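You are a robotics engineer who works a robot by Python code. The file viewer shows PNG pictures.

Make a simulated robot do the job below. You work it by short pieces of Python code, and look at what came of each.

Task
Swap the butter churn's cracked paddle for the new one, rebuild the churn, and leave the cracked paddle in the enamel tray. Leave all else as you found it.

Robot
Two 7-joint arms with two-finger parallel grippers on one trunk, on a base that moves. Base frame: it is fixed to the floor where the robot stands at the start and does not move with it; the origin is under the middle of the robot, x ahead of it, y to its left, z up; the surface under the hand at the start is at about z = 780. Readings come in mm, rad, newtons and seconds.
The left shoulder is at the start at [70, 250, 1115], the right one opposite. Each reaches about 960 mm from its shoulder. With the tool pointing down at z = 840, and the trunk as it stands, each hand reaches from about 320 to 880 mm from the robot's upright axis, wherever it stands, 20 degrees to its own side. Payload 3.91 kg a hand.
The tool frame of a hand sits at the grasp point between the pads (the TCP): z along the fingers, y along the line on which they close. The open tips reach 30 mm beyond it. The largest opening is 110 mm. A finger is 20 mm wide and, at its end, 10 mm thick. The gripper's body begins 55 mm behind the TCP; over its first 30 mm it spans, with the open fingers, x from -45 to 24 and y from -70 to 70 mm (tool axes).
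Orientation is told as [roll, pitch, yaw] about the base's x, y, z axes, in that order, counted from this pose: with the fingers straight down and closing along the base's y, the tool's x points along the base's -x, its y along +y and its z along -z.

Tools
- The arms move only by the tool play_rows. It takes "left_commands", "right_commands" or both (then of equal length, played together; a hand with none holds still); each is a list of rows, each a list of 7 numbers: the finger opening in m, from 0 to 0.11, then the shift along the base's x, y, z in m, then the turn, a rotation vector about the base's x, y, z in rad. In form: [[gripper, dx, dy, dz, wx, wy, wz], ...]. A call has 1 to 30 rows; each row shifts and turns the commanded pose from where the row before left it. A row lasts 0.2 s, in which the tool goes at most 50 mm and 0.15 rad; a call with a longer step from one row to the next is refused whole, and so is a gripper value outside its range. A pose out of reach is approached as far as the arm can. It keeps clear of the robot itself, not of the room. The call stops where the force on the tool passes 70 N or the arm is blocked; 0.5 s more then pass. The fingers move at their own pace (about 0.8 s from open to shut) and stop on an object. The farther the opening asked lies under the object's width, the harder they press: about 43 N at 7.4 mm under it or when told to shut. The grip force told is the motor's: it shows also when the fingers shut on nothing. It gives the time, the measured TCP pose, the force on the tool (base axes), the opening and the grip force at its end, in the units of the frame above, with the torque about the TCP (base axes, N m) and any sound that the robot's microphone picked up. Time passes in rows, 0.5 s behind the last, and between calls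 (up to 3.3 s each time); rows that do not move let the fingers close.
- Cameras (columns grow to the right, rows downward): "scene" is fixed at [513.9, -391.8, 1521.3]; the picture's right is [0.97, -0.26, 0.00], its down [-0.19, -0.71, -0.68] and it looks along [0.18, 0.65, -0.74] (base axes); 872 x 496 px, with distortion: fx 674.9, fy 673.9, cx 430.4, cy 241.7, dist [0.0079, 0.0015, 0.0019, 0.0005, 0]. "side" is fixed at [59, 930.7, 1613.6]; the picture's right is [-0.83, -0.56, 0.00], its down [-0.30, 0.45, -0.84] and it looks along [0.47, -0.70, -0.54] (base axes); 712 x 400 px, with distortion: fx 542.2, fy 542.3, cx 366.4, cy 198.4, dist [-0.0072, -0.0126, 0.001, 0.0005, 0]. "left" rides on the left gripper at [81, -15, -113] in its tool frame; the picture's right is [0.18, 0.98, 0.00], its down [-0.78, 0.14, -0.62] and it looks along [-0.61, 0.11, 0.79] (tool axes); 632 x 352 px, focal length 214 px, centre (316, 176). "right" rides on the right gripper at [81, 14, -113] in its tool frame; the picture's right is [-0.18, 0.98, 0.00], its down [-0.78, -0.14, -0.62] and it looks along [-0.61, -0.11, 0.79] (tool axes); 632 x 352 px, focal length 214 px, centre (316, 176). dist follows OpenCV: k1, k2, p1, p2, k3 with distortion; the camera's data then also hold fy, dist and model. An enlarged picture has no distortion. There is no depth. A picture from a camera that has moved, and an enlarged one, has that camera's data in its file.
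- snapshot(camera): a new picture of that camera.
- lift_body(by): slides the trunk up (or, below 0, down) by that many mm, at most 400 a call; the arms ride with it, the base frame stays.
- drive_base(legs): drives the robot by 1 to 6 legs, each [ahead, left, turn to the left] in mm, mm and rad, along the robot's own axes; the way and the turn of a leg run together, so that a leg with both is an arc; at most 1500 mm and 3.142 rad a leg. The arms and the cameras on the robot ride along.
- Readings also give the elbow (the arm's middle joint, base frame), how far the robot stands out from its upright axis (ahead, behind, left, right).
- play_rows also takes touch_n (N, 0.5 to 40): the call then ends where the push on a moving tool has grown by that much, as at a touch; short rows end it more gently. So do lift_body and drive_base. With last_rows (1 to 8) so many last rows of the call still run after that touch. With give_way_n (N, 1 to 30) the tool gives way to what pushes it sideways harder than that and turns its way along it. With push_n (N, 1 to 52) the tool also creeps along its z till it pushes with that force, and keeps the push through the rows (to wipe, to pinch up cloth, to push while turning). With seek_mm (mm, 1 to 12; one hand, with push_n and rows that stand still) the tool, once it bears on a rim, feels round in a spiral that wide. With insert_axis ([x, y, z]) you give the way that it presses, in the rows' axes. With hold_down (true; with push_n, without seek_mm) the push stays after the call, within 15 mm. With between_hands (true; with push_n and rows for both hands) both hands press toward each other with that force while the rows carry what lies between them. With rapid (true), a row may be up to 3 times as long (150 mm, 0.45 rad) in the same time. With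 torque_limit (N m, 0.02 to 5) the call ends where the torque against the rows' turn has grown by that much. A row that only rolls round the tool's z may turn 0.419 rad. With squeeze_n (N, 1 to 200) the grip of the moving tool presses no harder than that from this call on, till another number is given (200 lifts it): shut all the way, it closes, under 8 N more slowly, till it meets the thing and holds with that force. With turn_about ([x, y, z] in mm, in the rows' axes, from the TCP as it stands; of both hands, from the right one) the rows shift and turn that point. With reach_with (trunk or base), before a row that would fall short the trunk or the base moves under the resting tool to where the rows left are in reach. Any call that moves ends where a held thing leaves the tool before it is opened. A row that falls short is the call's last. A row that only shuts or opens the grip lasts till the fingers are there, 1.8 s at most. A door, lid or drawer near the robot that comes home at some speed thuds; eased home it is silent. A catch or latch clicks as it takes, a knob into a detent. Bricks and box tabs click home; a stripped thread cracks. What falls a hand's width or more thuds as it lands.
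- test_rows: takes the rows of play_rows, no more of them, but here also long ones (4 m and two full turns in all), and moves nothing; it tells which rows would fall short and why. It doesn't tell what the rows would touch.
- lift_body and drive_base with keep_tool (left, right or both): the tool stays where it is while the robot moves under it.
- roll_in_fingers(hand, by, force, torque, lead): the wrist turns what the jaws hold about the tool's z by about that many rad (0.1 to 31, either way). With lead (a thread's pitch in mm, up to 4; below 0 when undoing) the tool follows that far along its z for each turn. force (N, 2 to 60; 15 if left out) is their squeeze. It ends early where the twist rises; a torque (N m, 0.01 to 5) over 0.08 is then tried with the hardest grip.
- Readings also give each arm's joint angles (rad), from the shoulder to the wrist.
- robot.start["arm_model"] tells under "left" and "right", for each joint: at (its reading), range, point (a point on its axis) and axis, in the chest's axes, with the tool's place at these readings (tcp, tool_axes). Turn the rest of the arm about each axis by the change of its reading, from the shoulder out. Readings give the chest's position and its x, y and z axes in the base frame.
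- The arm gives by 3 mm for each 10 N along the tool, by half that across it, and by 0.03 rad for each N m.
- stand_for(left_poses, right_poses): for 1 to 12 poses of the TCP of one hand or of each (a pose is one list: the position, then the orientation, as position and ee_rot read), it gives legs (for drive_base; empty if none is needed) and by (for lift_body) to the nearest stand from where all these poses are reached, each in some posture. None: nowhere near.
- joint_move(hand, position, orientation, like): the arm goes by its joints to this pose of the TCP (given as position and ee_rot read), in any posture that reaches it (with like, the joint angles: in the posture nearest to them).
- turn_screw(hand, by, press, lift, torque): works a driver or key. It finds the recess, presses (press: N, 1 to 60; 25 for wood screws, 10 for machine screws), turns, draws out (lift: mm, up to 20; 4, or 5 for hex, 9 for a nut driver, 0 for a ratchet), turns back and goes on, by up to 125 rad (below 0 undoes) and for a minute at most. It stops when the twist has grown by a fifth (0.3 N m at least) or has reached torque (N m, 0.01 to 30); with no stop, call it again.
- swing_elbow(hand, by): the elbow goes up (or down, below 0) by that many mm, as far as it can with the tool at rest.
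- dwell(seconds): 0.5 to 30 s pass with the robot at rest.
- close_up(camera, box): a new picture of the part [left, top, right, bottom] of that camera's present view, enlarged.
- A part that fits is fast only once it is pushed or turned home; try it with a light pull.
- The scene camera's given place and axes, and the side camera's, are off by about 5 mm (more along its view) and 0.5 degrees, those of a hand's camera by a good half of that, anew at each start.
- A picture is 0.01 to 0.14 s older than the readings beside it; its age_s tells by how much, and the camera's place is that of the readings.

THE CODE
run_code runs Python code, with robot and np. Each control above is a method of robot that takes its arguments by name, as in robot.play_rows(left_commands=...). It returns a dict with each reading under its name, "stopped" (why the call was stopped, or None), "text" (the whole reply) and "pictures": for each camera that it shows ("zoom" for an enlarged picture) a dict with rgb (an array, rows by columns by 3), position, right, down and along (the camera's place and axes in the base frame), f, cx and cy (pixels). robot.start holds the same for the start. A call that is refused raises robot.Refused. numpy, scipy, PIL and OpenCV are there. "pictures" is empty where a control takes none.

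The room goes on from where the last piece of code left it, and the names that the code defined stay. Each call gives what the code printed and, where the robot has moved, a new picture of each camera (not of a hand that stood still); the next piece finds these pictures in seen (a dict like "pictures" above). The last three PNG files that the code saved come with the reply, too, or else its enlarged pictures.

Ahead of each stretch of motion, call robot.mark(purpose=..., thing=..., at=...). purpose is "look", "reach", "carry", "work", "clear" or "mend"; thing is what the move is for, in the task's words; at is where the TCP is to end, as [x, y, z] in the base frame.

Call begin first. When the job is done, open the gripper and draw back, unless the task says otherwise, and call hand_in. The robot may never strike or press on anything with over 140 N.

Request:
begin()

```text
The code runs in /workdir/runs/start0.
time_s: 0.0
left_position: [420.6, 395.4, 987.9]
left_ee_rot: [-0.001, 0.001, -0.002]
left_contact_force: [0.4, -0.1, 0.0]
left_torque: [0.0, -0.01, 0.0]
left_finger_gap: 110.1
left_gripper_force: 0.0
left_joint angles: [0.724, 1.25, -0.394, 2.213, 1.585, -1.995, 0.819]
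left_elbow: [173.5, 627.3, 1029.2]
right_position: [489.5, -106.3, 1042.1]
right_ee_rot: [0.0, 0.003, 0.0]
right_contact_force: [0.2, 0.5, -0.4]
right_torque: [0.01, -0.01, -0.02]
right_finger_gap: 110.0
right_gripper_force: 0.1
right_joint angles: [1.429, 0.525, -1.072, 1.984, -1.513, 2.011, -1.7]
right_elbow: [421.6, -435.9, 1073.5]
trunk travel left (down, up): [-550.0, 390.0]
robot x, y, heading: [1.5, -1.3, -0.004]
stands out: [535.0, 290.0, 713.0, 514.0]
chest position: [3.5, 1.3, 1114.6]
chest axes: [[1.0, 0.0, -0.0033], [0.0, 1.0, -0.001], [0.0033, 0.001, 1.0]]
at 0 s; pictures: scene, right, left, side
```

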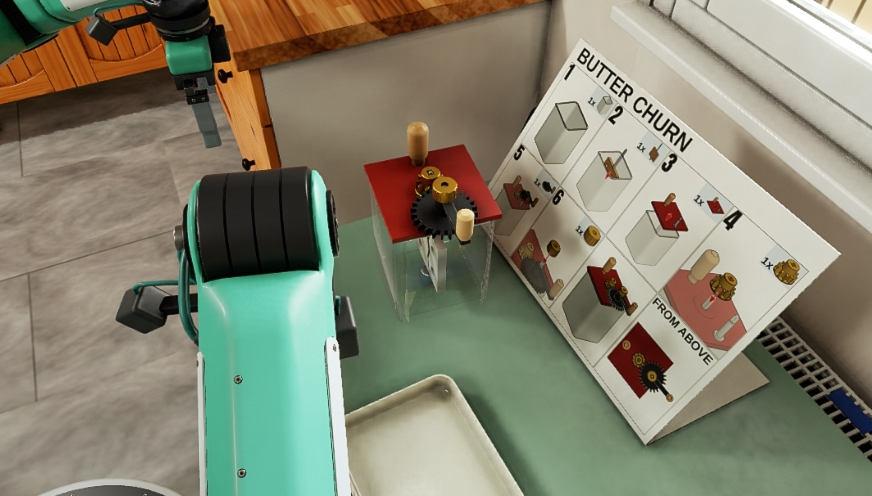

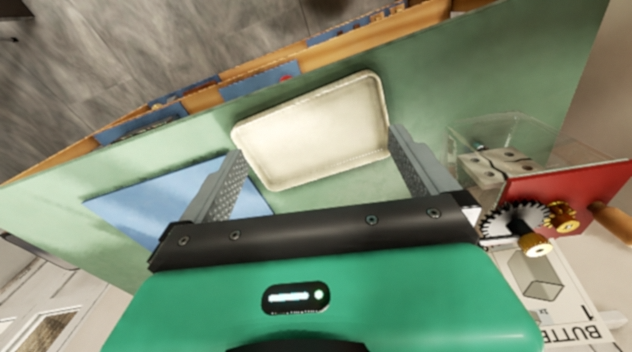

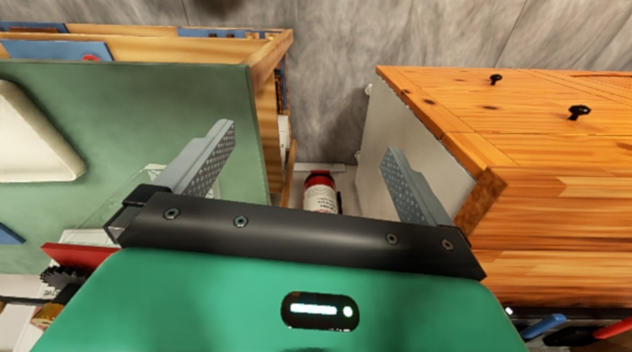

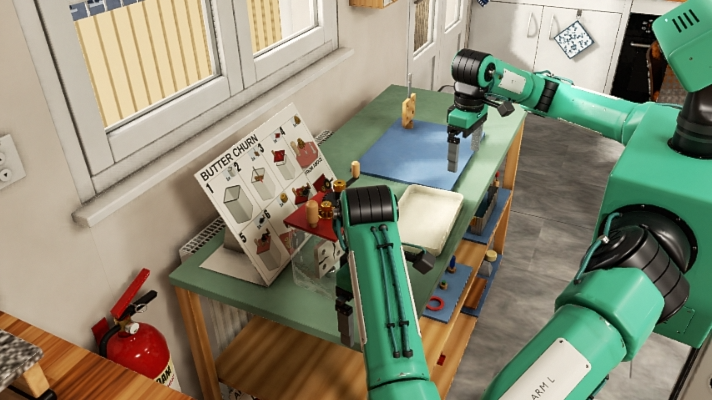

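```python
from PIL import Image
def sv(r,name):
    p=r['pictures']; k=list(p.keys())[0]
    Image.fromarray(p[k]['rgb']).save(name); return p[k]
z1=sv(robot.close_up(camera='scene',box=[480,30,850,300]),'a.png')
z2=sv(robot.close_up(camera='scene',box=[480,190,780,450]),'b.png')
z3=sv(robot.close_up(camera='scene',box=[340,110,520,330]),'c.png')
print({k:(v if k!='rgb' else v.shape) for k,v in z1.items()})
print(robot.start.keys()); print(robot.start['arm_model'])
```

```text
{'position': array([ 513.9, -391.8, 1521.3]), 'right': array([ 0.9657, -0.2596,  0.    ]), 'down': array([-0.1913, -0.7116, -0.6761]), 'along': array([ 0.1755,  0.6529, -0.7368]), 'f': 1247.6, 'cx': 48.5, 'cy': 392.2, 'age_s': 0.047, 'rgb': (500, 872, 3)}
dict_keys(['stopped', 'text', 'time_s', 'left_position', 'left_ee_rot', 'left_contact_force', 'left_torque', 'left_finger_gap', 'left_gripper_force', 'left_joint angles', 'left_elbow', 'right_position', 'right_ee_rot', 'right_contact_force', 'right_torque', 'right_finger_gap', 'right_gripper_force', 'right_joint angles', 'right_elbow', 'trunk travel left (down, up)', 'robot x, y, heading', 'stands out', 'chest position', 'chest axes', 'pictures', 'arm_model'])
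{'left': {'at': [0.72466, 1.25, -0.39444, 2.2136, 1.58458, -1.99474, 0.81943], 'range': [[-1.15192, 2.96706], [-0.40143, 2.56563], [-2.56563, 2.56563], [0.03491, 2.51327], [-2.86234, 2.86234], [-2.00713, 2.00713], [-3.00197, 3.00197]], 'point': [[66.3, 173.2, 0.7], [66.3, 248.8, 0.8], [91.5, 362.7, -27.3], [168.8, 626.1, -86.1], [256.8, 561.0, -36.7], [412.8, 393.3, 67.5], [413.1, 393.4, 12.5]], 'axis': [[0.0, -1.0, -0.001], [0.7465, -0.0007, 0.6654], [-0.2097, -0.9493, 0.2343], [0.2961, -0.2901, -0.91], [-0.6201, 0.6663, -0.4142], [-0.7305, -0.6829, -0.0049], [-0.0057, -0.0011, 1.0]], 'slides': [False, False, False, False, False, False, False], 'tcp': [413.9, 393.5, -122.5], 'tool_axes': [[-1.0, -0.0003, -0.0057], [-0.0003, 1.0, 0.0011], [0.0057, 0.0011, -1.0]]}, 'right': {'at': [1.43012, 0.52447, -1.0725, 1.98392, -1.51337, 2.0101, -1.70047], 'range': [[-1.15192, 2.96706], [-0.40143, 2.56563], [-2.56563, 2.56563], [0.03491, 2.51327], [-2.86234, 2.86234], [-2.00713, 2.00713], [-3.00197, 3.00197]], 'point': [[66.3, -175.6, 0.4], [66.3, -251.2, 0.3], [169.2, -311.2, -14.0], [419.3, -436.2, -39.0], [452.6, -333.1, 12.7], [481.5, -107.4, 120.1], [481.8, -107.4, 65.1]], 'axis': [[0.0, -1.0, -0.001], [-0.1369, 0.001, -0.9906], [0.8574, -0.5006, -0.119], [-0.1169, -0.4147, 0.9024], [0.1147, 0.8969, 0.427], [-0.9916, 0.1294, -0.0054], [0.0056, 0.0011, -1.0]], 'slides': [False, False, False, False, False, False, False], 'tcp': [482.5, -107.2, -69.9], 'tool_axes': [[-1.0, 0.0001, -0.0056], [0.0001, 1.0, 0.0011], [0.0056, 0.0011, -1.0]]}}
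at 0 s; pictures: a.png, b.png, c.png
```

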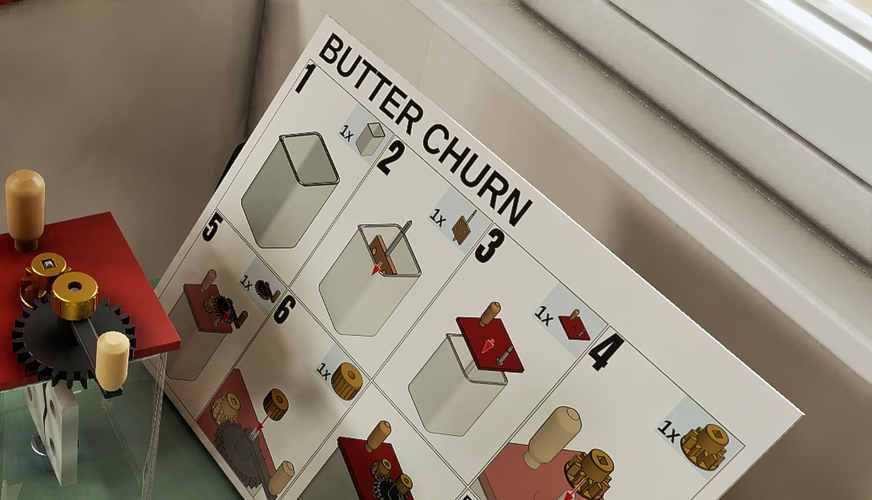

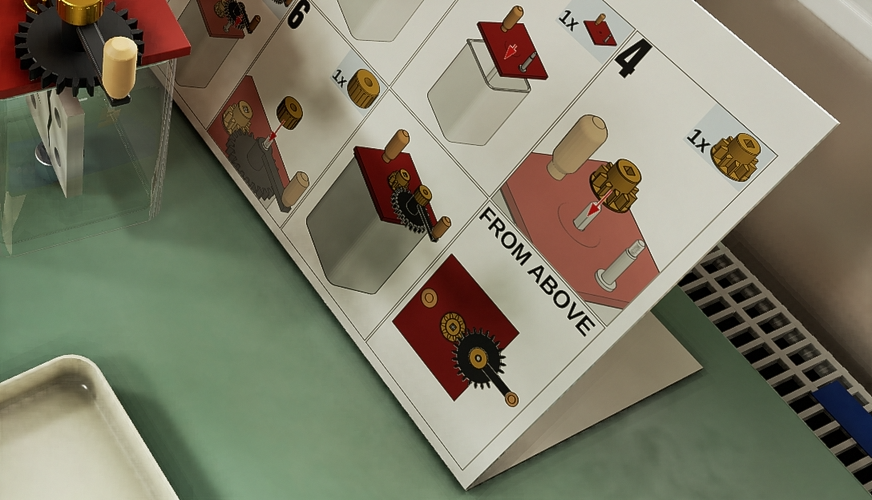

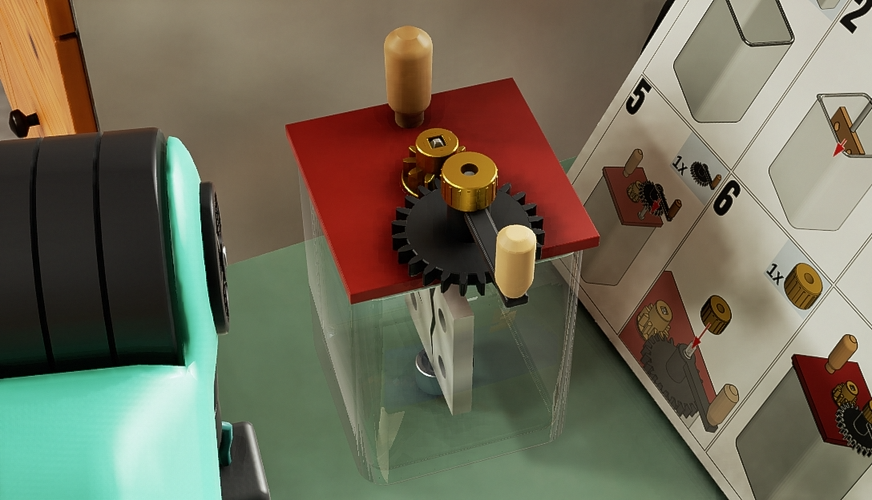

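```python
z1=sv(robot.close_up(camera='scene',box=[560,110,730,280]),'a.png')
z2=sv(robot.close_up(camera='scene',box=[650,220,830,350]),'b.png')
z3=sv(robot.close_up(camera='scene',box=[490,160,630,310]),'c.png')
```

```text
at 0 s; pictures: a.png, b.png, c.png
```

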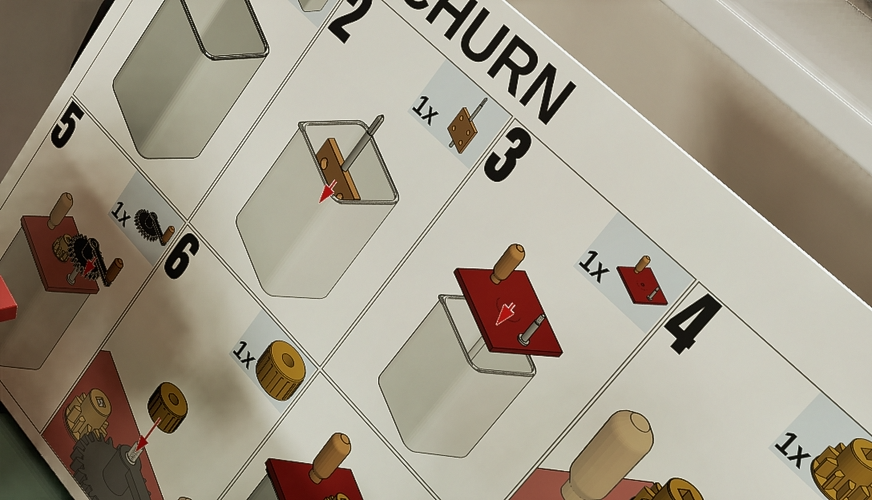

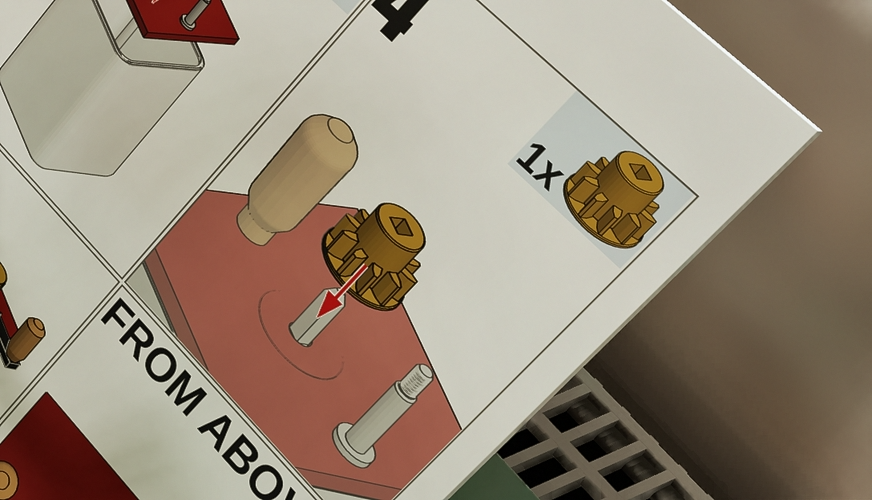

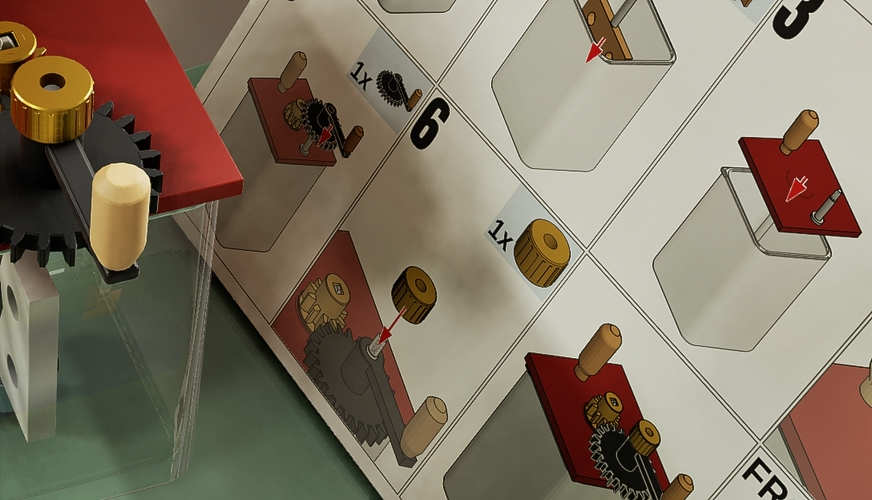

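```python
z1=sv(robot.close_up(camera='side',box=[270,150,390,300]),'a.png')
z2=sv(robot.close_up(camera='side',box=[350,60,490,200]),'b.png')
z3=sv(robot.close_up(camera='right',box=[430,100,632,280]),'c.png')
```

```text
at 0 s; pictures: a.png, b.png, c.png
```

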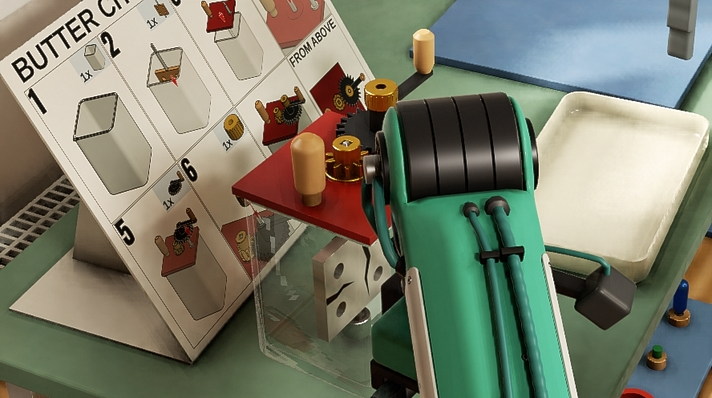

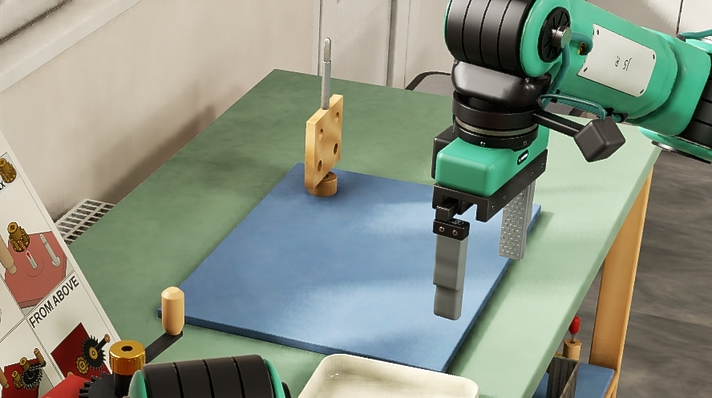

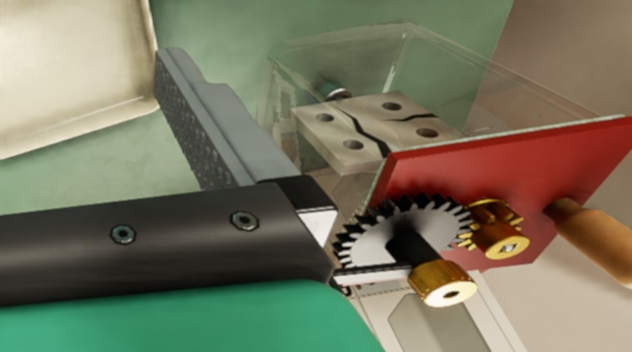

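```python
import cv2
from scipy.spatial.transform import Rotation as Ro
def ray(p,u,v):
    x=(u-p['cx'])/p['f']; y=(v-p['cy'])/p.get('fy',p['f'])
    if p.get('dist') is not None:
        K=np.array([[p['f'],0,p['cx']],[0,p.get('fy',p['f']),p['cy']],[0,0,1.]])
        x,y=cv2.undistortPoints(np.array([[[u,v]]],float),K,np.array(p['dist'],float))[0,0]
    d=x*np.array(p['right'])+y*np.array(p['down'])+np.array(p['along'])
    return np.array(p['position'],float),d/np.linalg.norm(d)
def onz(p,u,v,z):
    o,d=ray(p,u,v); return o+d*(z-o[2])/d[2]
def tri(*obs):
    A=np.zeros((3,3));b=np.zeros(3);R=[]
    for p,u,v in obs:
        o,d=ray(p,u,v);M=np.eye(3)-np.outer(d,d);A+=M;b+=M@o;R.append((o,M))
    X=np.linalg.solve(A,b)
    return X.round(1),[round(float(np.linalg.norm(M@(X-o))),1) for o,M in R]
def proj(p,X):
    d=np.array(X,float)-p['position']; z=d@p['along']
    return np.array([p['cx']+p['f']*(d@p['right'])/z,p['cy']+p.get('fy',p['f'])*(d@p['down'])/z])
def zoom(cam,box,name):
    return sv(robot.close_up(camera=cam,box=[float(b) for b in box]),name)
S1=zoom('scene',[365,115,510,250],'a.png')
D1=zoom('side',[275,155,375,245],'b.png')
D2=zoom('side',[375,65,445,140],'c.png')
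print(S1['f'],D1['f'],D2['f'])
print({k:v for k,v in robot.start['pictures']['scene'].items() if k!='rgb'})
```

```text
2493.8 2394.0 2870.7
{'position': array([ 513.9, -391.8, 1521.3]), 'right': array([ 0.9657, -0.2596,  0.    ]), 'down': array([-0.1913, -0.7116, -0.6761]), 'along': array([ 0.1755,  0.6529, -0.7368]), 'f': 674.9, 'cx': 430.4, 'cy': 241.7, 'fy': 673.9, 'dist': array([0.0079, 0.0015, 0.0019, 0.0005, 0.    ]), 'model': 'radial', 'age_s': 0.047}
at 0 s; pictures: a.png, b.png, c.png
```

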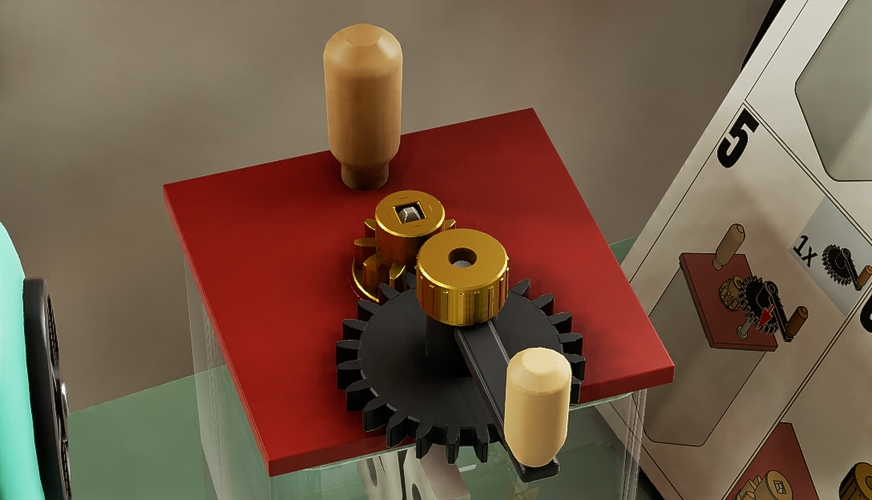

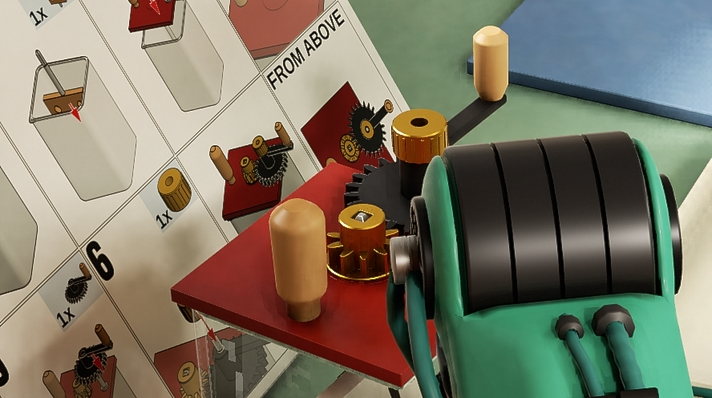

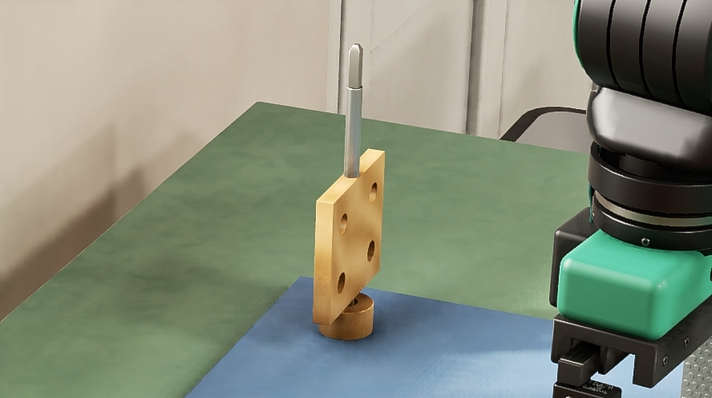

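```python
for n,a,b in [('nut',(462,256),(419,122)),('pin',(410,212),(362,216)),('lidknob',(362,36),(297,207)),('crank',(540,360),(490,31)),('c1',(532,108),(171,289)),('c2',(164,185),(402,377)),('c3',(675,364),(332,162))]:
    print(n,tri((S1,*a),(D1,*b)))
P0=robot.start['pictures']
for z in (780,785):
  print('paddle holder',onz(D2,347,328,z))
  print('tray',[onz(P0['scene'],*uv,z+20).round() for uv in [(443,375),(345,413),(523,494)]])
  print('tray side',[onz(P0['side'],*uv,z+20).round() for uv in [(412,184),(464,194),(441,252)]])
  print('mat',[onz(P0['side'],*uv,z).round() for uv in [(399,117),(356,166),(451,191),(486,136)]])
  print('table',[onz(P0['side'],*uv,z).round() for uv in [(169,276),(393,85),(527,109)]])
  print('sheet',[onz(P0['scene'],*uv,z).round() for uv in [(646,445),(493,246),(769,381)]])
  print('jar',[onz(P0['scene'],*uv,z).round() for uv in [(405,321),(484,301)]])
```

```text
nut (array([ 667.6,  130.7, 1017.7]), [3.6, 3.6])
pin (array([665.2, 181.7, 991.7]), [3.9, 3.9])
lidknob (array([ 662.7,  231.4, 1024.5]), [3.9, 3.9])
crank (array([ 670.9,   64.8, 1037.1]), [3.5, 3.5])
c1 (array([727.7, 251. , 965.6]), [4.1, 4.1])
c2 (array([595.9, 245.6, 964.7]), [4.5, 4.5])
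c3 (array([734. , 118.7, 966.2]), [4.1, 4.1])
paddle holder [ 928.24889919 -642.14804041  780.        ]
tray [array([643.,  29., 800.]), array([518.,   9., 800.]), array([ 686., -135.,  800.])]
tray side [array([ 702., -271.,  800.]), array([ 553., -305.,  800.]), array([485., -32., 800.])]
mat [array([1001., -698.,  780.]), array([ 920., -298.,  780.]), array([ 603., -329.,  780.]), array([ 665., -728.,  780.])]
table [array([983., 380., 780.]), array([1193., -970.,  780.]), array([  628., -1039.,   780.])]
sheet [array([ 849., -111.,  780.]), array([778., 233., 780.]), array([1038.,  -73.,  780.])]
jar [array([620., 134., 780.]), array([733., 139., 780.])]
paddle holder [ 923.03507421 -632.71397107  785.        ]
tray [array([642.,  26., 805.]), array([518.,   7., 805.]), array([ 685., -137.,  805.])]
tray side [array([ 698., -263.,  805.]), array([ 550., -297.,  805.]), array([483., -26., 805.])]
mat [array([ 995., -688.,  785.]), array([ 915., -291.,  785.]), array([ 600., -322.,  785.]), array([ 661., -718.,  785.])]
table [array([978., 383., 785.]), array([1187., -959.,  785.]), array([  625., -1027.,   785.])]
sheet [array([ 847., -113.,  785.]), array([776., 228., 785.]), array([1034.,  -75.,  785.])]
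jar [array([619., 130., 785.]), array([732., 135., 785.])]
at 0 s; pictures: none, as the robot has not moved
```

```python
L0=P0['left'];R0=P0['right']
print(L0['position'],R0['position'])
print('edge L',[onz(L0,*uv,780).round() for uv in [(0,60),(247,64),(268,190)]])
print('edge R',[onz(R0,*uv,780).round() for uv in [(0,187),(250,96),(498,3),(608,5),(548,165)]])
print('tray R',[onz(R0,*uv,803).round() for uv in [(229,129),(378,66),(391,157),(268,195)]])
print('mat R',[onz(R0,*uv,785).round() for uv in [(84,202),(228,155),(273,213)]])
print('cabinet',[onz(L0,*uv,900).round() for uv in [(505,170),(632,170)]])
A=zoom('side',[394,68,424,134],'a.png')
B=zoom('scene',[385,215,485,325],'b.png')
C=zoom('side',[285,215,355,295],'c.png')
print(A['f'],B['f'],C['f'])
```

```text
[ 340.2  381.5 1101.9] [ 409.   -90.9 1155. ]
edge L [array([469., -26., 780.]), array([415., 300., 780.]), array([639., 338., 780.])]
edge R [array([ 599., -870.,  780.]), array([ 504., -224.,  780.]), array([446., 153., 780.]), array([475., 302., 780.]), array([753., 348., 780.])]
tray R [array([ 547., -274.,  803.]), array([490., -13., 803.]), array([658.,  12., 803.]), array([ 712., -255.,  803.])]
mat R [array([ 671., -710.,  785.]), array([ 607., -309.,  785.]), array([ 789., -271.,  785.])]
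cabinet [array([446., 625., 900.]), array([420., 771., 900.])]
3262.6 3064.8 2696.7
at 0 s; pictures: a.png, b.png, c.png
```

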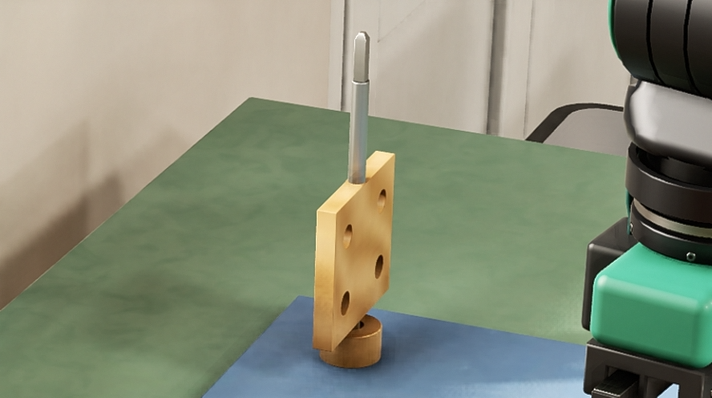

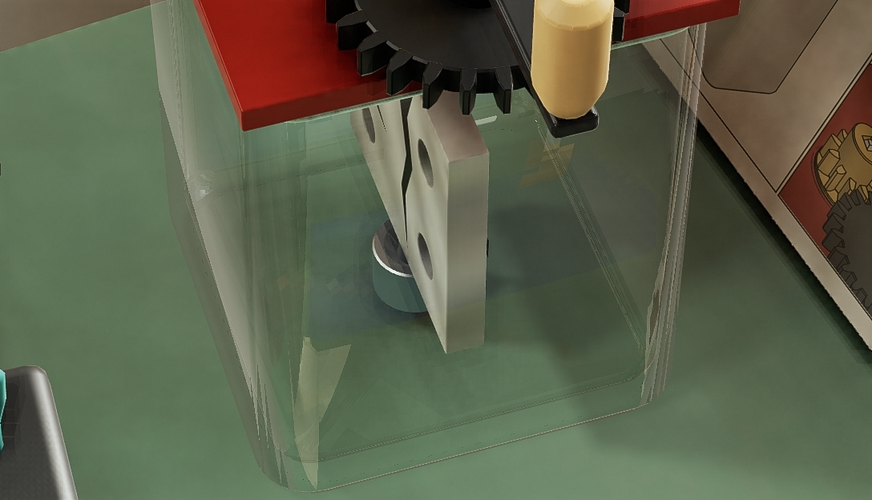

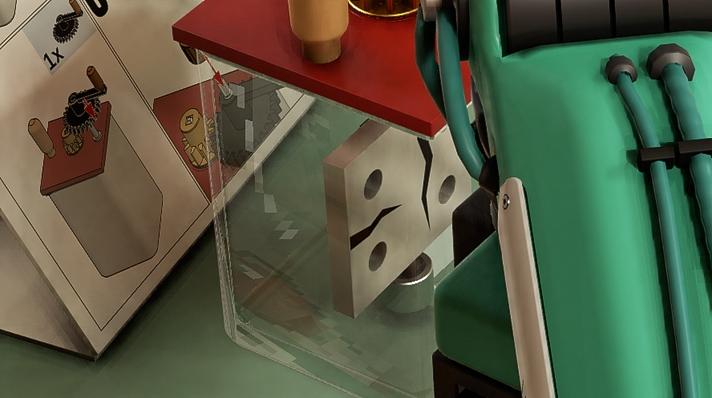

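```python
def onvert(p,u,v,xy):
    o,d=ray(p,u,v); t=((np.array(xy[:2])-o[:2])@d[:2])/(d[:2]@d[:2]); return o+t*d
hb=onz(A,354,356,785); print(hb)
for n,uv in [('top',(361,32)),('sh',(360,82)),('bladetop',(357,183)),('cuptop',(355,326))]: print(n,onvert(A,*uv,hb).round(1))
zt=onvert(A,357,183,hb)[2]
print([onz(A,*uv,zt).round(1) for uv in [(318,210),(336,212),(377,152),(395,153)]])
print(onvert(A,333,350,onz(A,336,212,zt)))
print('old cup',onvert(B,408,246,(665,182)),onvert(B,412,290,(665,182)),onvert(C,407,268,(665,182)))
for z in (885,890,895,900):
    print(z,[onz(B,*uv,z).round(1) for uv in [(448,162),(487,153)]],[onz(C,*uv,z).round(1) for uv in [(324,161),(344,169)]])
print(robot.stand_for(left_poses=[[667,131,1035,0,0,0],[663,231,1100,0,0,0]],right_poses=[[925,-635,1010,0,0,0],[665,182,1010,0,0,0],[665,182,1220,0,0,0]]))
```

```text
[ 921.09638825 -631.96713728  785.        ]
top [ 924.9 -629.8  984.5]
sh [ 924.3 -630.2  955.2]
bladetop [ 923.6 -630.6  894.3]
cuptop [ 921.3 -631.9  804.4]
[array([ 921.9, -583.4,  894.3]), array([ 911.9, -586.5,  894.3]), array([ 937.8, -678.9,  894.3]), array([ 928.2, -683.4,  894.3])]
[ 910.51781117 -587.29081766  808.85969347]
old cup [665.87209773 181.76893009 819.47075837] [667.01432647 181.46198728 798.726917  ] [661.02888788 178.82033665 811.42943317]
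885 [array([670.3, 154.9, 885. ]), array([681.7, 155.3, 885. ])] [array([680.1, 209.8, 885. ]), array([669.3, 209.4, 885. ])]
890 [array([669.1, 150.6, 890. ]), array([680.4, 151. , 890. ])] [array([675.9, 214.7, 890. ]), array([665.1, 214.4, 890. ])]
895 [array([667.9, 146.3, 895. ]), array([679.1, 146.7, 895. ])] [array([671.6, 219.7, 895. ]), array([660.9, 219.3, 895. ])]
900 [array([666.6, 142. , 900. ]), array([677.8, 142.4, 900. ])] [array([667.3, 224.6, 900. ]), array([656.7, 224.3, 900. ])]
{'stopped': None, 'text': 'legs: [[150.0, -150.0, 0.0], [0.0, 0.0, 0.524]]\nby: 100.0', 'legs': [[150.0, -150.0, 0.0], [0.0, 0.0, 0.524]], 'by': 100.0, 'pictures': {}}
at 0 s; pictures: scene, side
```

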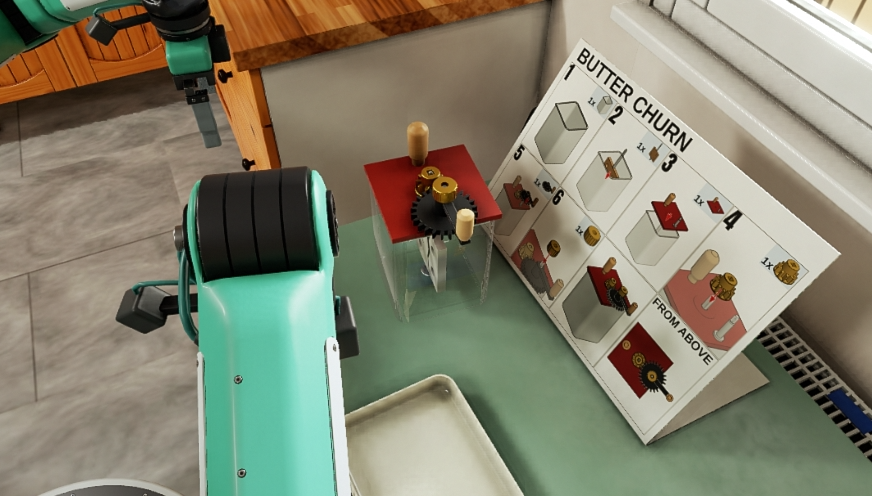

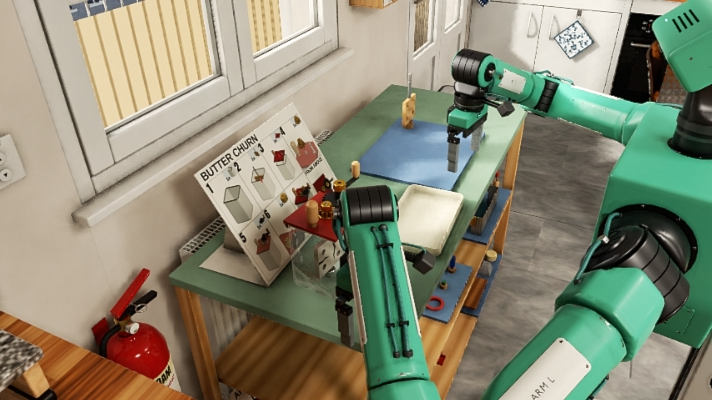

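```python
from scipy.optimize import least_squares
AM=robot.start['arm_model']
R_DOWN=np.diag([-1.,1,-1])
def Rtool(rpy): return Ro.from_euler('xyz',rpy).as_matrix()@R_DOWN
def fk(h,q):
    m=AM[h]; R=np.eye(3); t=np.zeros(3); pts=[]
    for i in range(7):
        a=np.array(m['axis'][i]); a=a/np.linalg.norm(a); p=np.array(m['point'][i])
        pts.append(R@p+t)
        Ri=Ro.from_rotvec(a*(q[i]-m['at'][i])).as_matrix()
        t=R@(p-Ri@p)+t; R=R@Ri
    return R@np.array(m['tcp'])+t, R@np.array(m['tool_axes']).T, np.array(pts)
def ik(h,stand,pos,rpy,q0=None):
    x,y,th,zc=stand; Rc=Ro.from_euler('z',th).as_matrix()
    p=Rc.T@(np.array(pos,float)-[x,y,zc]); Rt=Rc.T@Rtool(rpy)
    rg=np.array(AM[h]['range']); q0=np.array(AM[h]['at'] if q0 is None else q0); mid=rg.mean(1); hw=(rg[:,1]-rg[:,0])/2
    def f(q):
        P,R,_=fk(h,q)
        return np.r_[(P-p),300*Ro.from_matrix(R@Rt.T).as_rotvec(),0.5*(q-q0),1.0*((q-mid)/hw)**3]
    s=least_squares(f,np.clip(q0,rg[:,0]+.01,rg[:,1]-.01),bounds=(rg[:,0],rg[:,1]))
    P,R,pts=fk(h,s.x)
    return s.x.round(2),round(float(np.linalg.norm(s.fun[:6])),1),(Rc@pts[3]+[x,y,zc]).round()
for stand in [(134,-141,0.157,1300),(120,-150,0.3,1300)]:
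    print(stand)
    for h,pos,rpy in [('left',(667,131,1031),(0,0,0)),('left',(667,131,1010),(0,0,-1.57)),('left',(667,131,1100),(0,0,-1.57)),('left',(520,200,812),(0,0,-1.57)),('left',(760,-60,812),(0,0,-1.57)),('left',(663,231,1100),(0,0,0)),
                      ('right',(924,-632,990),(0,0,0.16)),('right',(665,182,990),(0,0,0.16)),('right',(665,182,1200),(0,0,0.16)),('right',(655,182,985),(0,-0.8,0.16)),('right',(655,182,1190),(0,-0.8,0.16)),('right',(600,-60,815),(0,0.77,1.73)),('right',(620,-220,815),(0,0.77,-1.41))]:
        print(h,pos,rpy,*ik(h,stand,pos,rpy))
```

```text
(134, -141, 0.157, 1300)
left (667, 131, 1031) (0, 0, 0) [ 1.2   0.7  -1.29  1.79  1.31 -1.66  0.88] 0.0 [ 417.  403. 1192.]
left (667, 131, 1010) (0, 0, -1.57) [ 1.19  0.7  -1.33  1.78  1.29 -1.62 -0.69] 0.0 [ 415.  403. 1188.]
left (667, 131, 1100) (0, 0, -1.57) [ 1.37  0.72 -1.34  1.81  1.45 -1.7  -0.66] 0.0 [ 427.  409. 1245.]
left (520, 200, 812) (0, 0, -1.57) [ 0.6   0.93 -1.2   1.92  0.91 -1.34 -0.77] 0.0 [ 259.  446. 1097.]
left (760, -60, 812) (0, 0, -1.57) [ 0.99  0.08 -1.38  1.02  1.01 -1.38 -0.79] 0.0 [ 491.  181. 1084.]
left (663, 231, 1100) (0, 0, 0) [ 1.3   0.89 -1.24  1.78  1.43 -1.72  0.7 ] 0.0 [ 369.  451. 1236.]
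right (924, -632, 990) (0, 0, 0.16) [ 1.45  0.94 -1.72  0.98 -1.57  1.29 -3.  ] 48.2 [ 534. -647. 1268.]
right (665, 182, 990) (0, 0, 0.16) [ 1.36 -0.33 -1.61  0.87 -1.74  1.47 -1.93] 0.0 [ 574. -175. 1222.]
right (665, 182, 1200) (0, 0, 0.16) [ 1.73 -0.32 -1.56  0.91 -1.42  1.64 -1.91] 0.0 [ 579. -177. 1362.]
right (655, 182, 985) (0, -0.8, 0.16) [ 1.38 -0.29 -1.87  1.31 -2.5   1.43 -1.32] 0.0 [ 583. -189. 1223.]
right (655, 182, 1190) (0, -0.8, 0.16) [ 1.78 -0.26 -1.72  1.43 -2.13  1.51 -1.4 ] 0.0 [ 588. -200. 1379.]
right (600, -60, 815) (0, 0.77, 1.73) [ 1.38 -0.25 -2.37  1.31 -1.57  1.55 -3.  ] 38.9 [ 591. -207. 1216.]
right (620, -220, 815) (0, 0.77, -1.41) [ 0.5   0.83 -1.08  1.72 -1.59  0.85 -1.12] 0.0 [ 427. -634. 1056.]
(120, -150, 0.3, 1300)
left (667, 131, 1031) (0, 0, 0) [ 1.26  0.49 -1.35  1.61  1.3  -1.65  0.77] 0.0 [ 389.  375. 1196.]
left (667, 131, 1010) (0, 0, -1.57) [ 1.25  0.5  -1.38  1.6   1.29 -1.61 -0.8 ] 0.0 [ 388.  374. 1192.]
left (667, 131, 1100) (0, 0, -1.57) [ 1.42  0.51 -1.39  1.63  1.45 -1.68 -0.77] 0.0 [ 397.  382. 1251.]
left (520, 200, 812) (0, 0, -1.57) [ 0.74  0.76 -1.3   1.78  0.94 -1.38 -0.87] 0.0 [ 233.  420. 1083.]
left (760, -60, 812) (0, 0, -1.57) [ 1.02 -0.16 -1.39  0.72  1.01 -1.33 -0.97] 0.0 [ 455.  127. 1099.]
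left (663, 231, 1100) (0, 0, 0) [ 1.37  0.66 -1.31  1.59  1.42 -1.71  0.6 ] 0.0 [ 349.  423. 1243.]
right (924, -632, 990) (0, 0, 0.16) [ 1.42  1.13 -1.68  1.03 -1.57  1.29 -3.  ] 43.3 [ 540. -653. 1270.]
right (665, 182, 990) (0, 0, 0.16) [ 1.37 -0.15 -1.61  0.99 -1.73  1.46 -1.85] 0.0 [ 602. -180. 1224.]
right (665, 182, 1200) (0, 0, 0.16) [ 1.73 -0.14 -1.57  1.02 -1.43  1.64 -1.84] 0.0 [ 606. -183. 1363.]
right (655, 182, 985) (0, -0.8, 0.16) [ 1.42 -0.15 -1.89  1.38 -2.46  1.44 -1.25] 0.0 [ 604. -181. 1236.]
right (655, 182, 1190) (0, -0.8, 0.16) [ 1.79 -0.11 -1.75  1.49 -2.12  1.54 -1.35] 0.0 [ 607. -194. 1385.]
right (600, -60, 815) (0, 0.77, 1.73) [ 1.38 -0.1  -2.33  1.34 -1.57  1.57 -3.  ] 26.8 [ 610. -202. 1212.]
right (620, -220, 815) (0, 0.77, -1.41) [ 0.46  0.98 -1.09  1.77 -1.52  0.71 -1.1 ] 0.0 [ 461. -643. 1090.]
at 0 s; pictures: none, as the robot has not moved
```

```python
def show(r,hs=('left','right')):
    print('t',r.get('time_s'),'stopped:',r['stopped'])
    for h in hs:
        if h+'_position' in r:
            print(h,r[h+'_position'],r[h+'_ee_rot'],'F',r[h+'_contact_force'],'T',r[h+'_torque'],'gap',r[h+'_finger_gap'],'gf',r[h+'_gripper_force'],'q',r[h+'_joint angles'])
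    global last
    last=r
robot.mark(purpose='reach',thing='butter churn',at=[421,395,1138])
r=robot.lift_body(by=150); print(r['text'])
last=r
```

```text
time_s: 2.4
left_position: [420.0, 396.3, 1137.1]
left_ee_rot: [-0.001, 0.003, -0.002]
left_contact_force: [-0.5, 0.5, 0.6]
left_torque: [0.01, 0.0, 0.01]
left_finger_gap: 110.1
left_gripper_force: 0.1
left_joint angles: [0.714, 1.25, -0.387, 2.213, 1.581, -1.993, 0.817]
left_elbow: [170.0, 626.2, 1174.9]
right_position: [489.9, -105.7, 1191.0]
right_ee_rot: [0.0, 0.003, 0.0]
right_contact_force: [-1.3, -0.8, -0.5]
right_torque: [-0.01, -0.01, -0.01]
right_finger_gap: 110.0
right_gripper_force: 0.2
right_joint angles: [1.426, 0.525, -1.072, 1.986, -1.515, 2.011, -1.7]
right_elbow: [422.9, -433.6, 1224.9]
trunk travel left (down, up): [-700.0, 240.0]
robot x, y, heading: [1.5, -1.3, -0.004]
stands out: [535.0, 290.0, 713.0, 514.0]
chest position: [4.2, 0.9, 1266.6]
chest axes: [[1.0, 0.0, -0.0035], [0.0, 1.0, -0.0011], [0.0035, 0.0011, 1.0]]
at 2 s; pictures: scene, right, left, side
```

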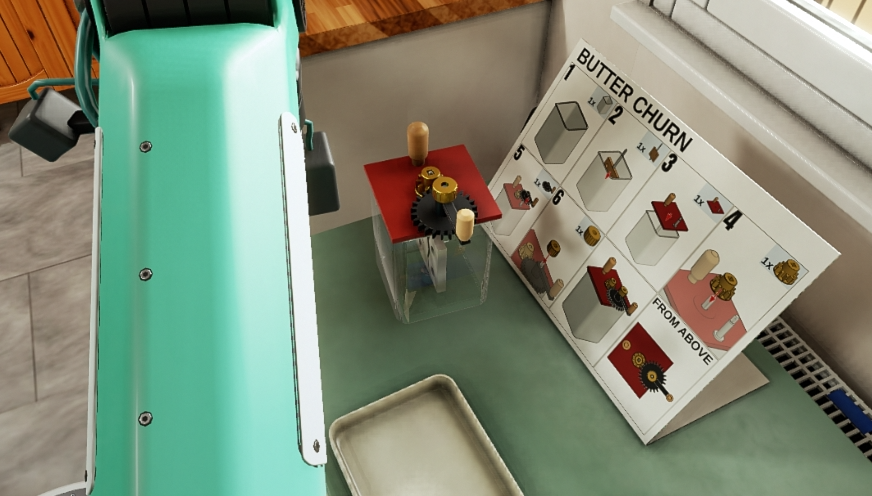

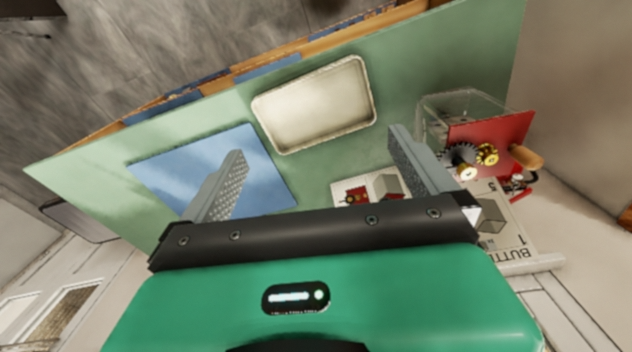

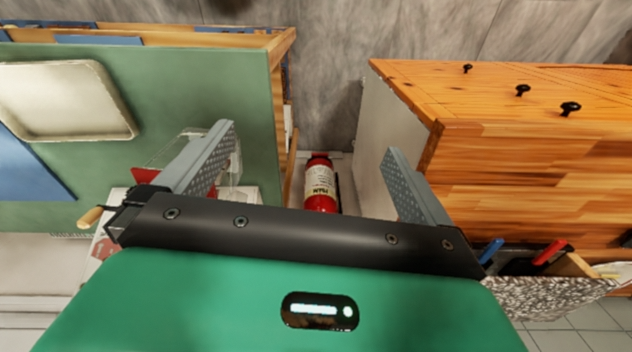

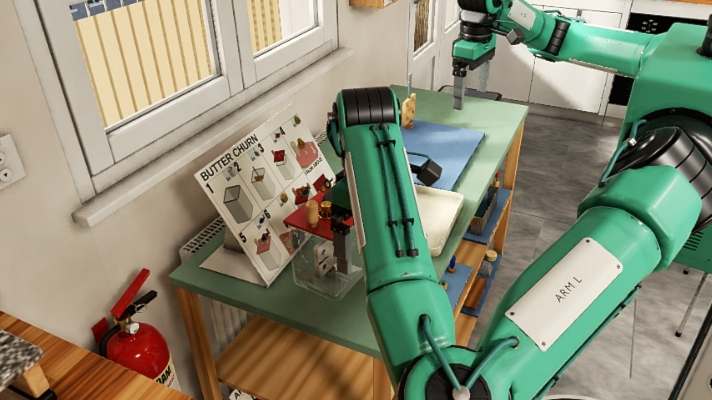

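```python
P1=dict(seen)
E=zoom('side',[480,280,712,400],'a.png')
RC1=zoom('right',[400,80,560,200],'b.png')
SC1=zoom('side',[270,160,390,310],'c.png')
for z in (150,250,350,450): print(z,onz(P1['side'],610,396,z).round())
```

```text
150 [  34. -435.  150.]
250 [  36. -342.  250.]
350 [  37. -249.  350.]
450 [  39. -155.  450.]
at 2 s; pictures: a.png, b.png, c.png
```

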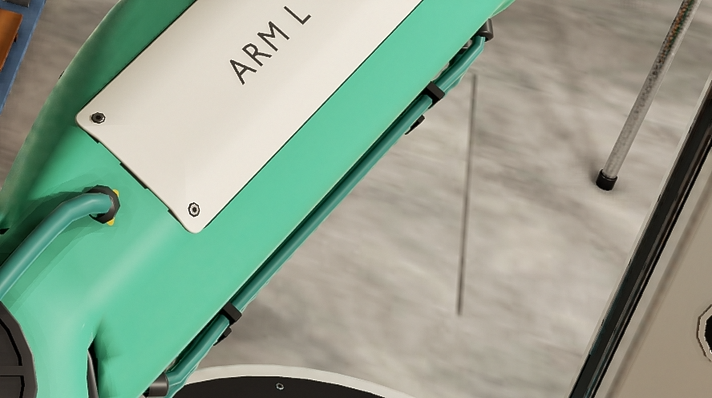

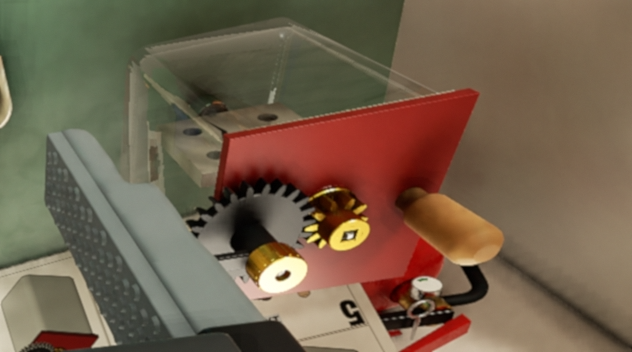

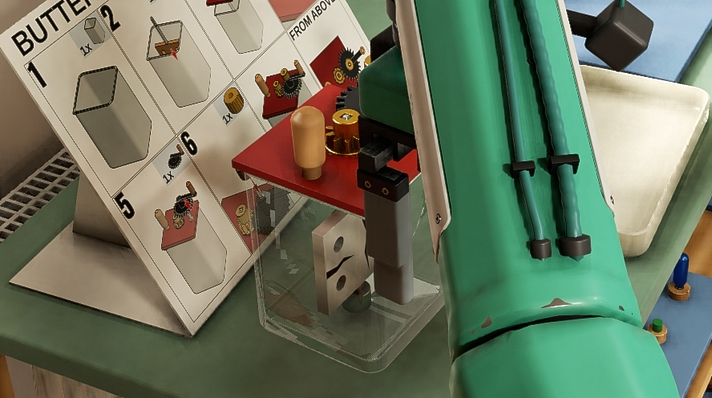

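```python
print('chair leg',onz(E,606,186,0).round())
robot.mark(purpose='reach',thing='butter churn',at=[404,352,1137])
r=robot.drive_base(legs=[[100,-168,0.3]]); print(r['text']); last=r
```

```text
chair leg [ -127. -1021.     0.]
time_s: 4.5
left_position: [409.4, 351.5, 1139.4]
left_ee_rot: [-0.002, 0.003, 0.299]
left_contact_force: [1.0, 0.4, 0.4]
left_torque: [0.02, 0.0, 0.0]
left_finger_gap: 110.1
left_gripper_force: 0.0
left_joint angles: [0.717, 1.248, -0.389, 2.215, 1.583, -1.995, 0.82]
left_elbow: [103.3, 501.9, 1175.2]
right_position: [624.5, -106.1, 1190.8]
right_ee_rot: [-0.001, 0.003, 0.301]
right_contact_force: [-0.2, -0.4, 0.0]
right_torque: [-0.01, 0.01, 0.0]
right_finger_gap: 110.0
right_gripper_force: 0.1
right_joint angles: [1.428, 0.525, -1.072, 1.984, -1.515, 2.011, -1.7]
right_elbow: [654.7, -440.4, 1225.6]
trunk travel left (down, up): [-701.0, 239.0]
robot x, y, heading: [125.8, -150.1, 0.297]
stands out: [536.0, 290.0, 712.0, 515.0]
chest position: [128.6, -149.0, 1266.4]
chest axes: [[0.9551, 0.2961, -0.004], [-0.2961, 0.9552, -0.0004], [0.0037, 0.0015, 1.0]]
at 4 s; pictures: scene, right, left, side
```

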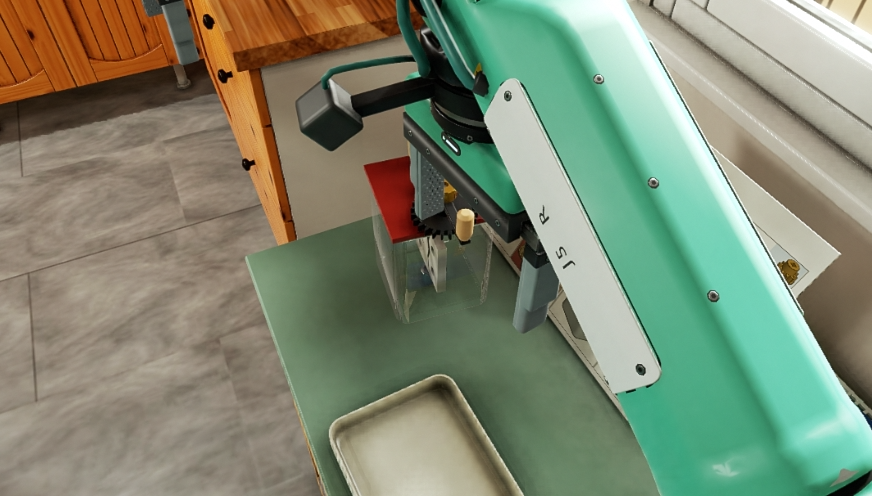

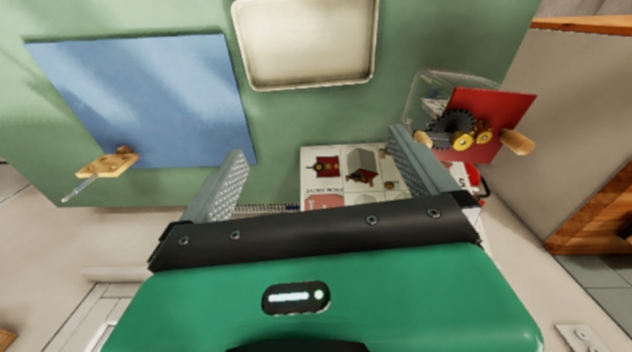

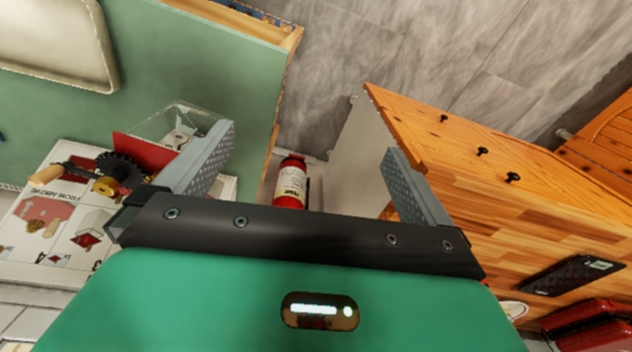

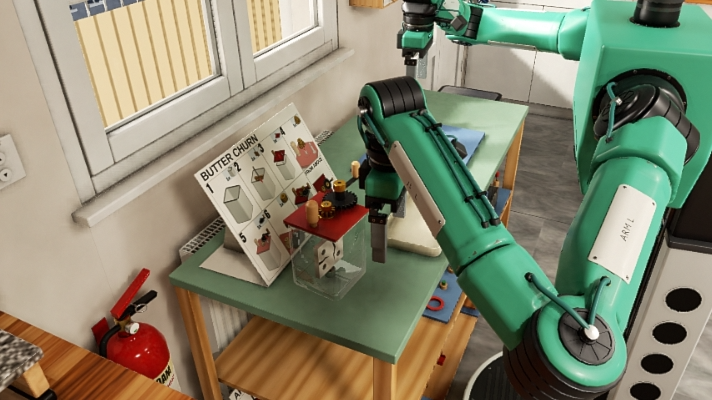

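```python
P2=dict(seen); r2=r
RC2=zoom('right',[405,80,545,170],'a.png')
LC2=zoom('left',[20,125,190,215],'b.png')
SC2=zoom('side',[268,160,388,245],'c.png')
```

```text
at 4 s; pictures: a.png, b.png, c.png
```

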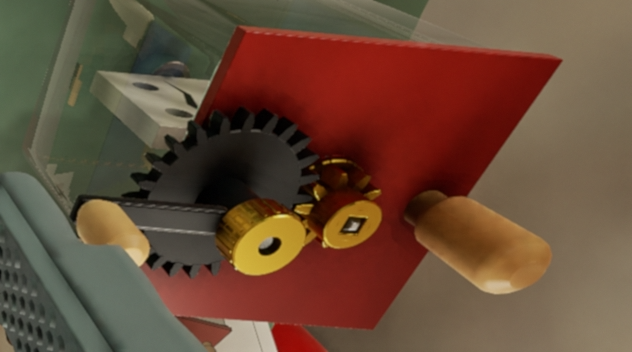

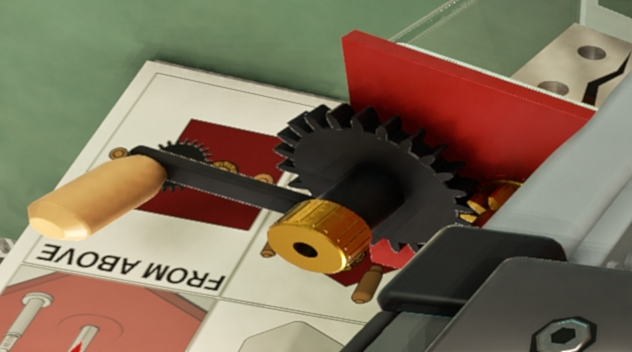

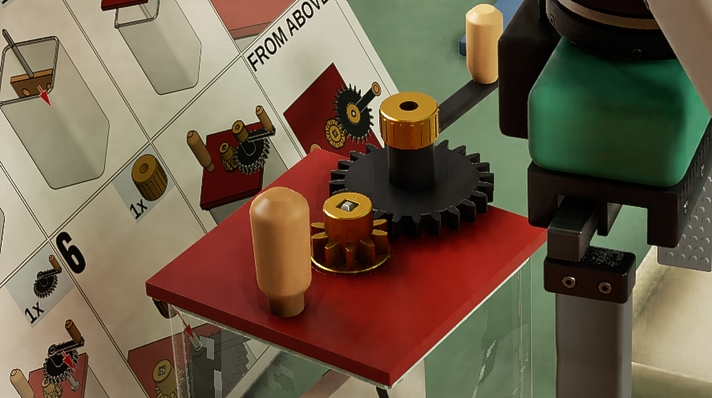

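```python
RP2=zoom('right',[45,140,150,205],'a.png')
SJ2=zoom('side',[270,235,389,302],'b.png')
RS2=zoom('right',[295,140,405,215],'c.png')
```

```text
at 4 s; pictures: a.png, b.png, c.png
```

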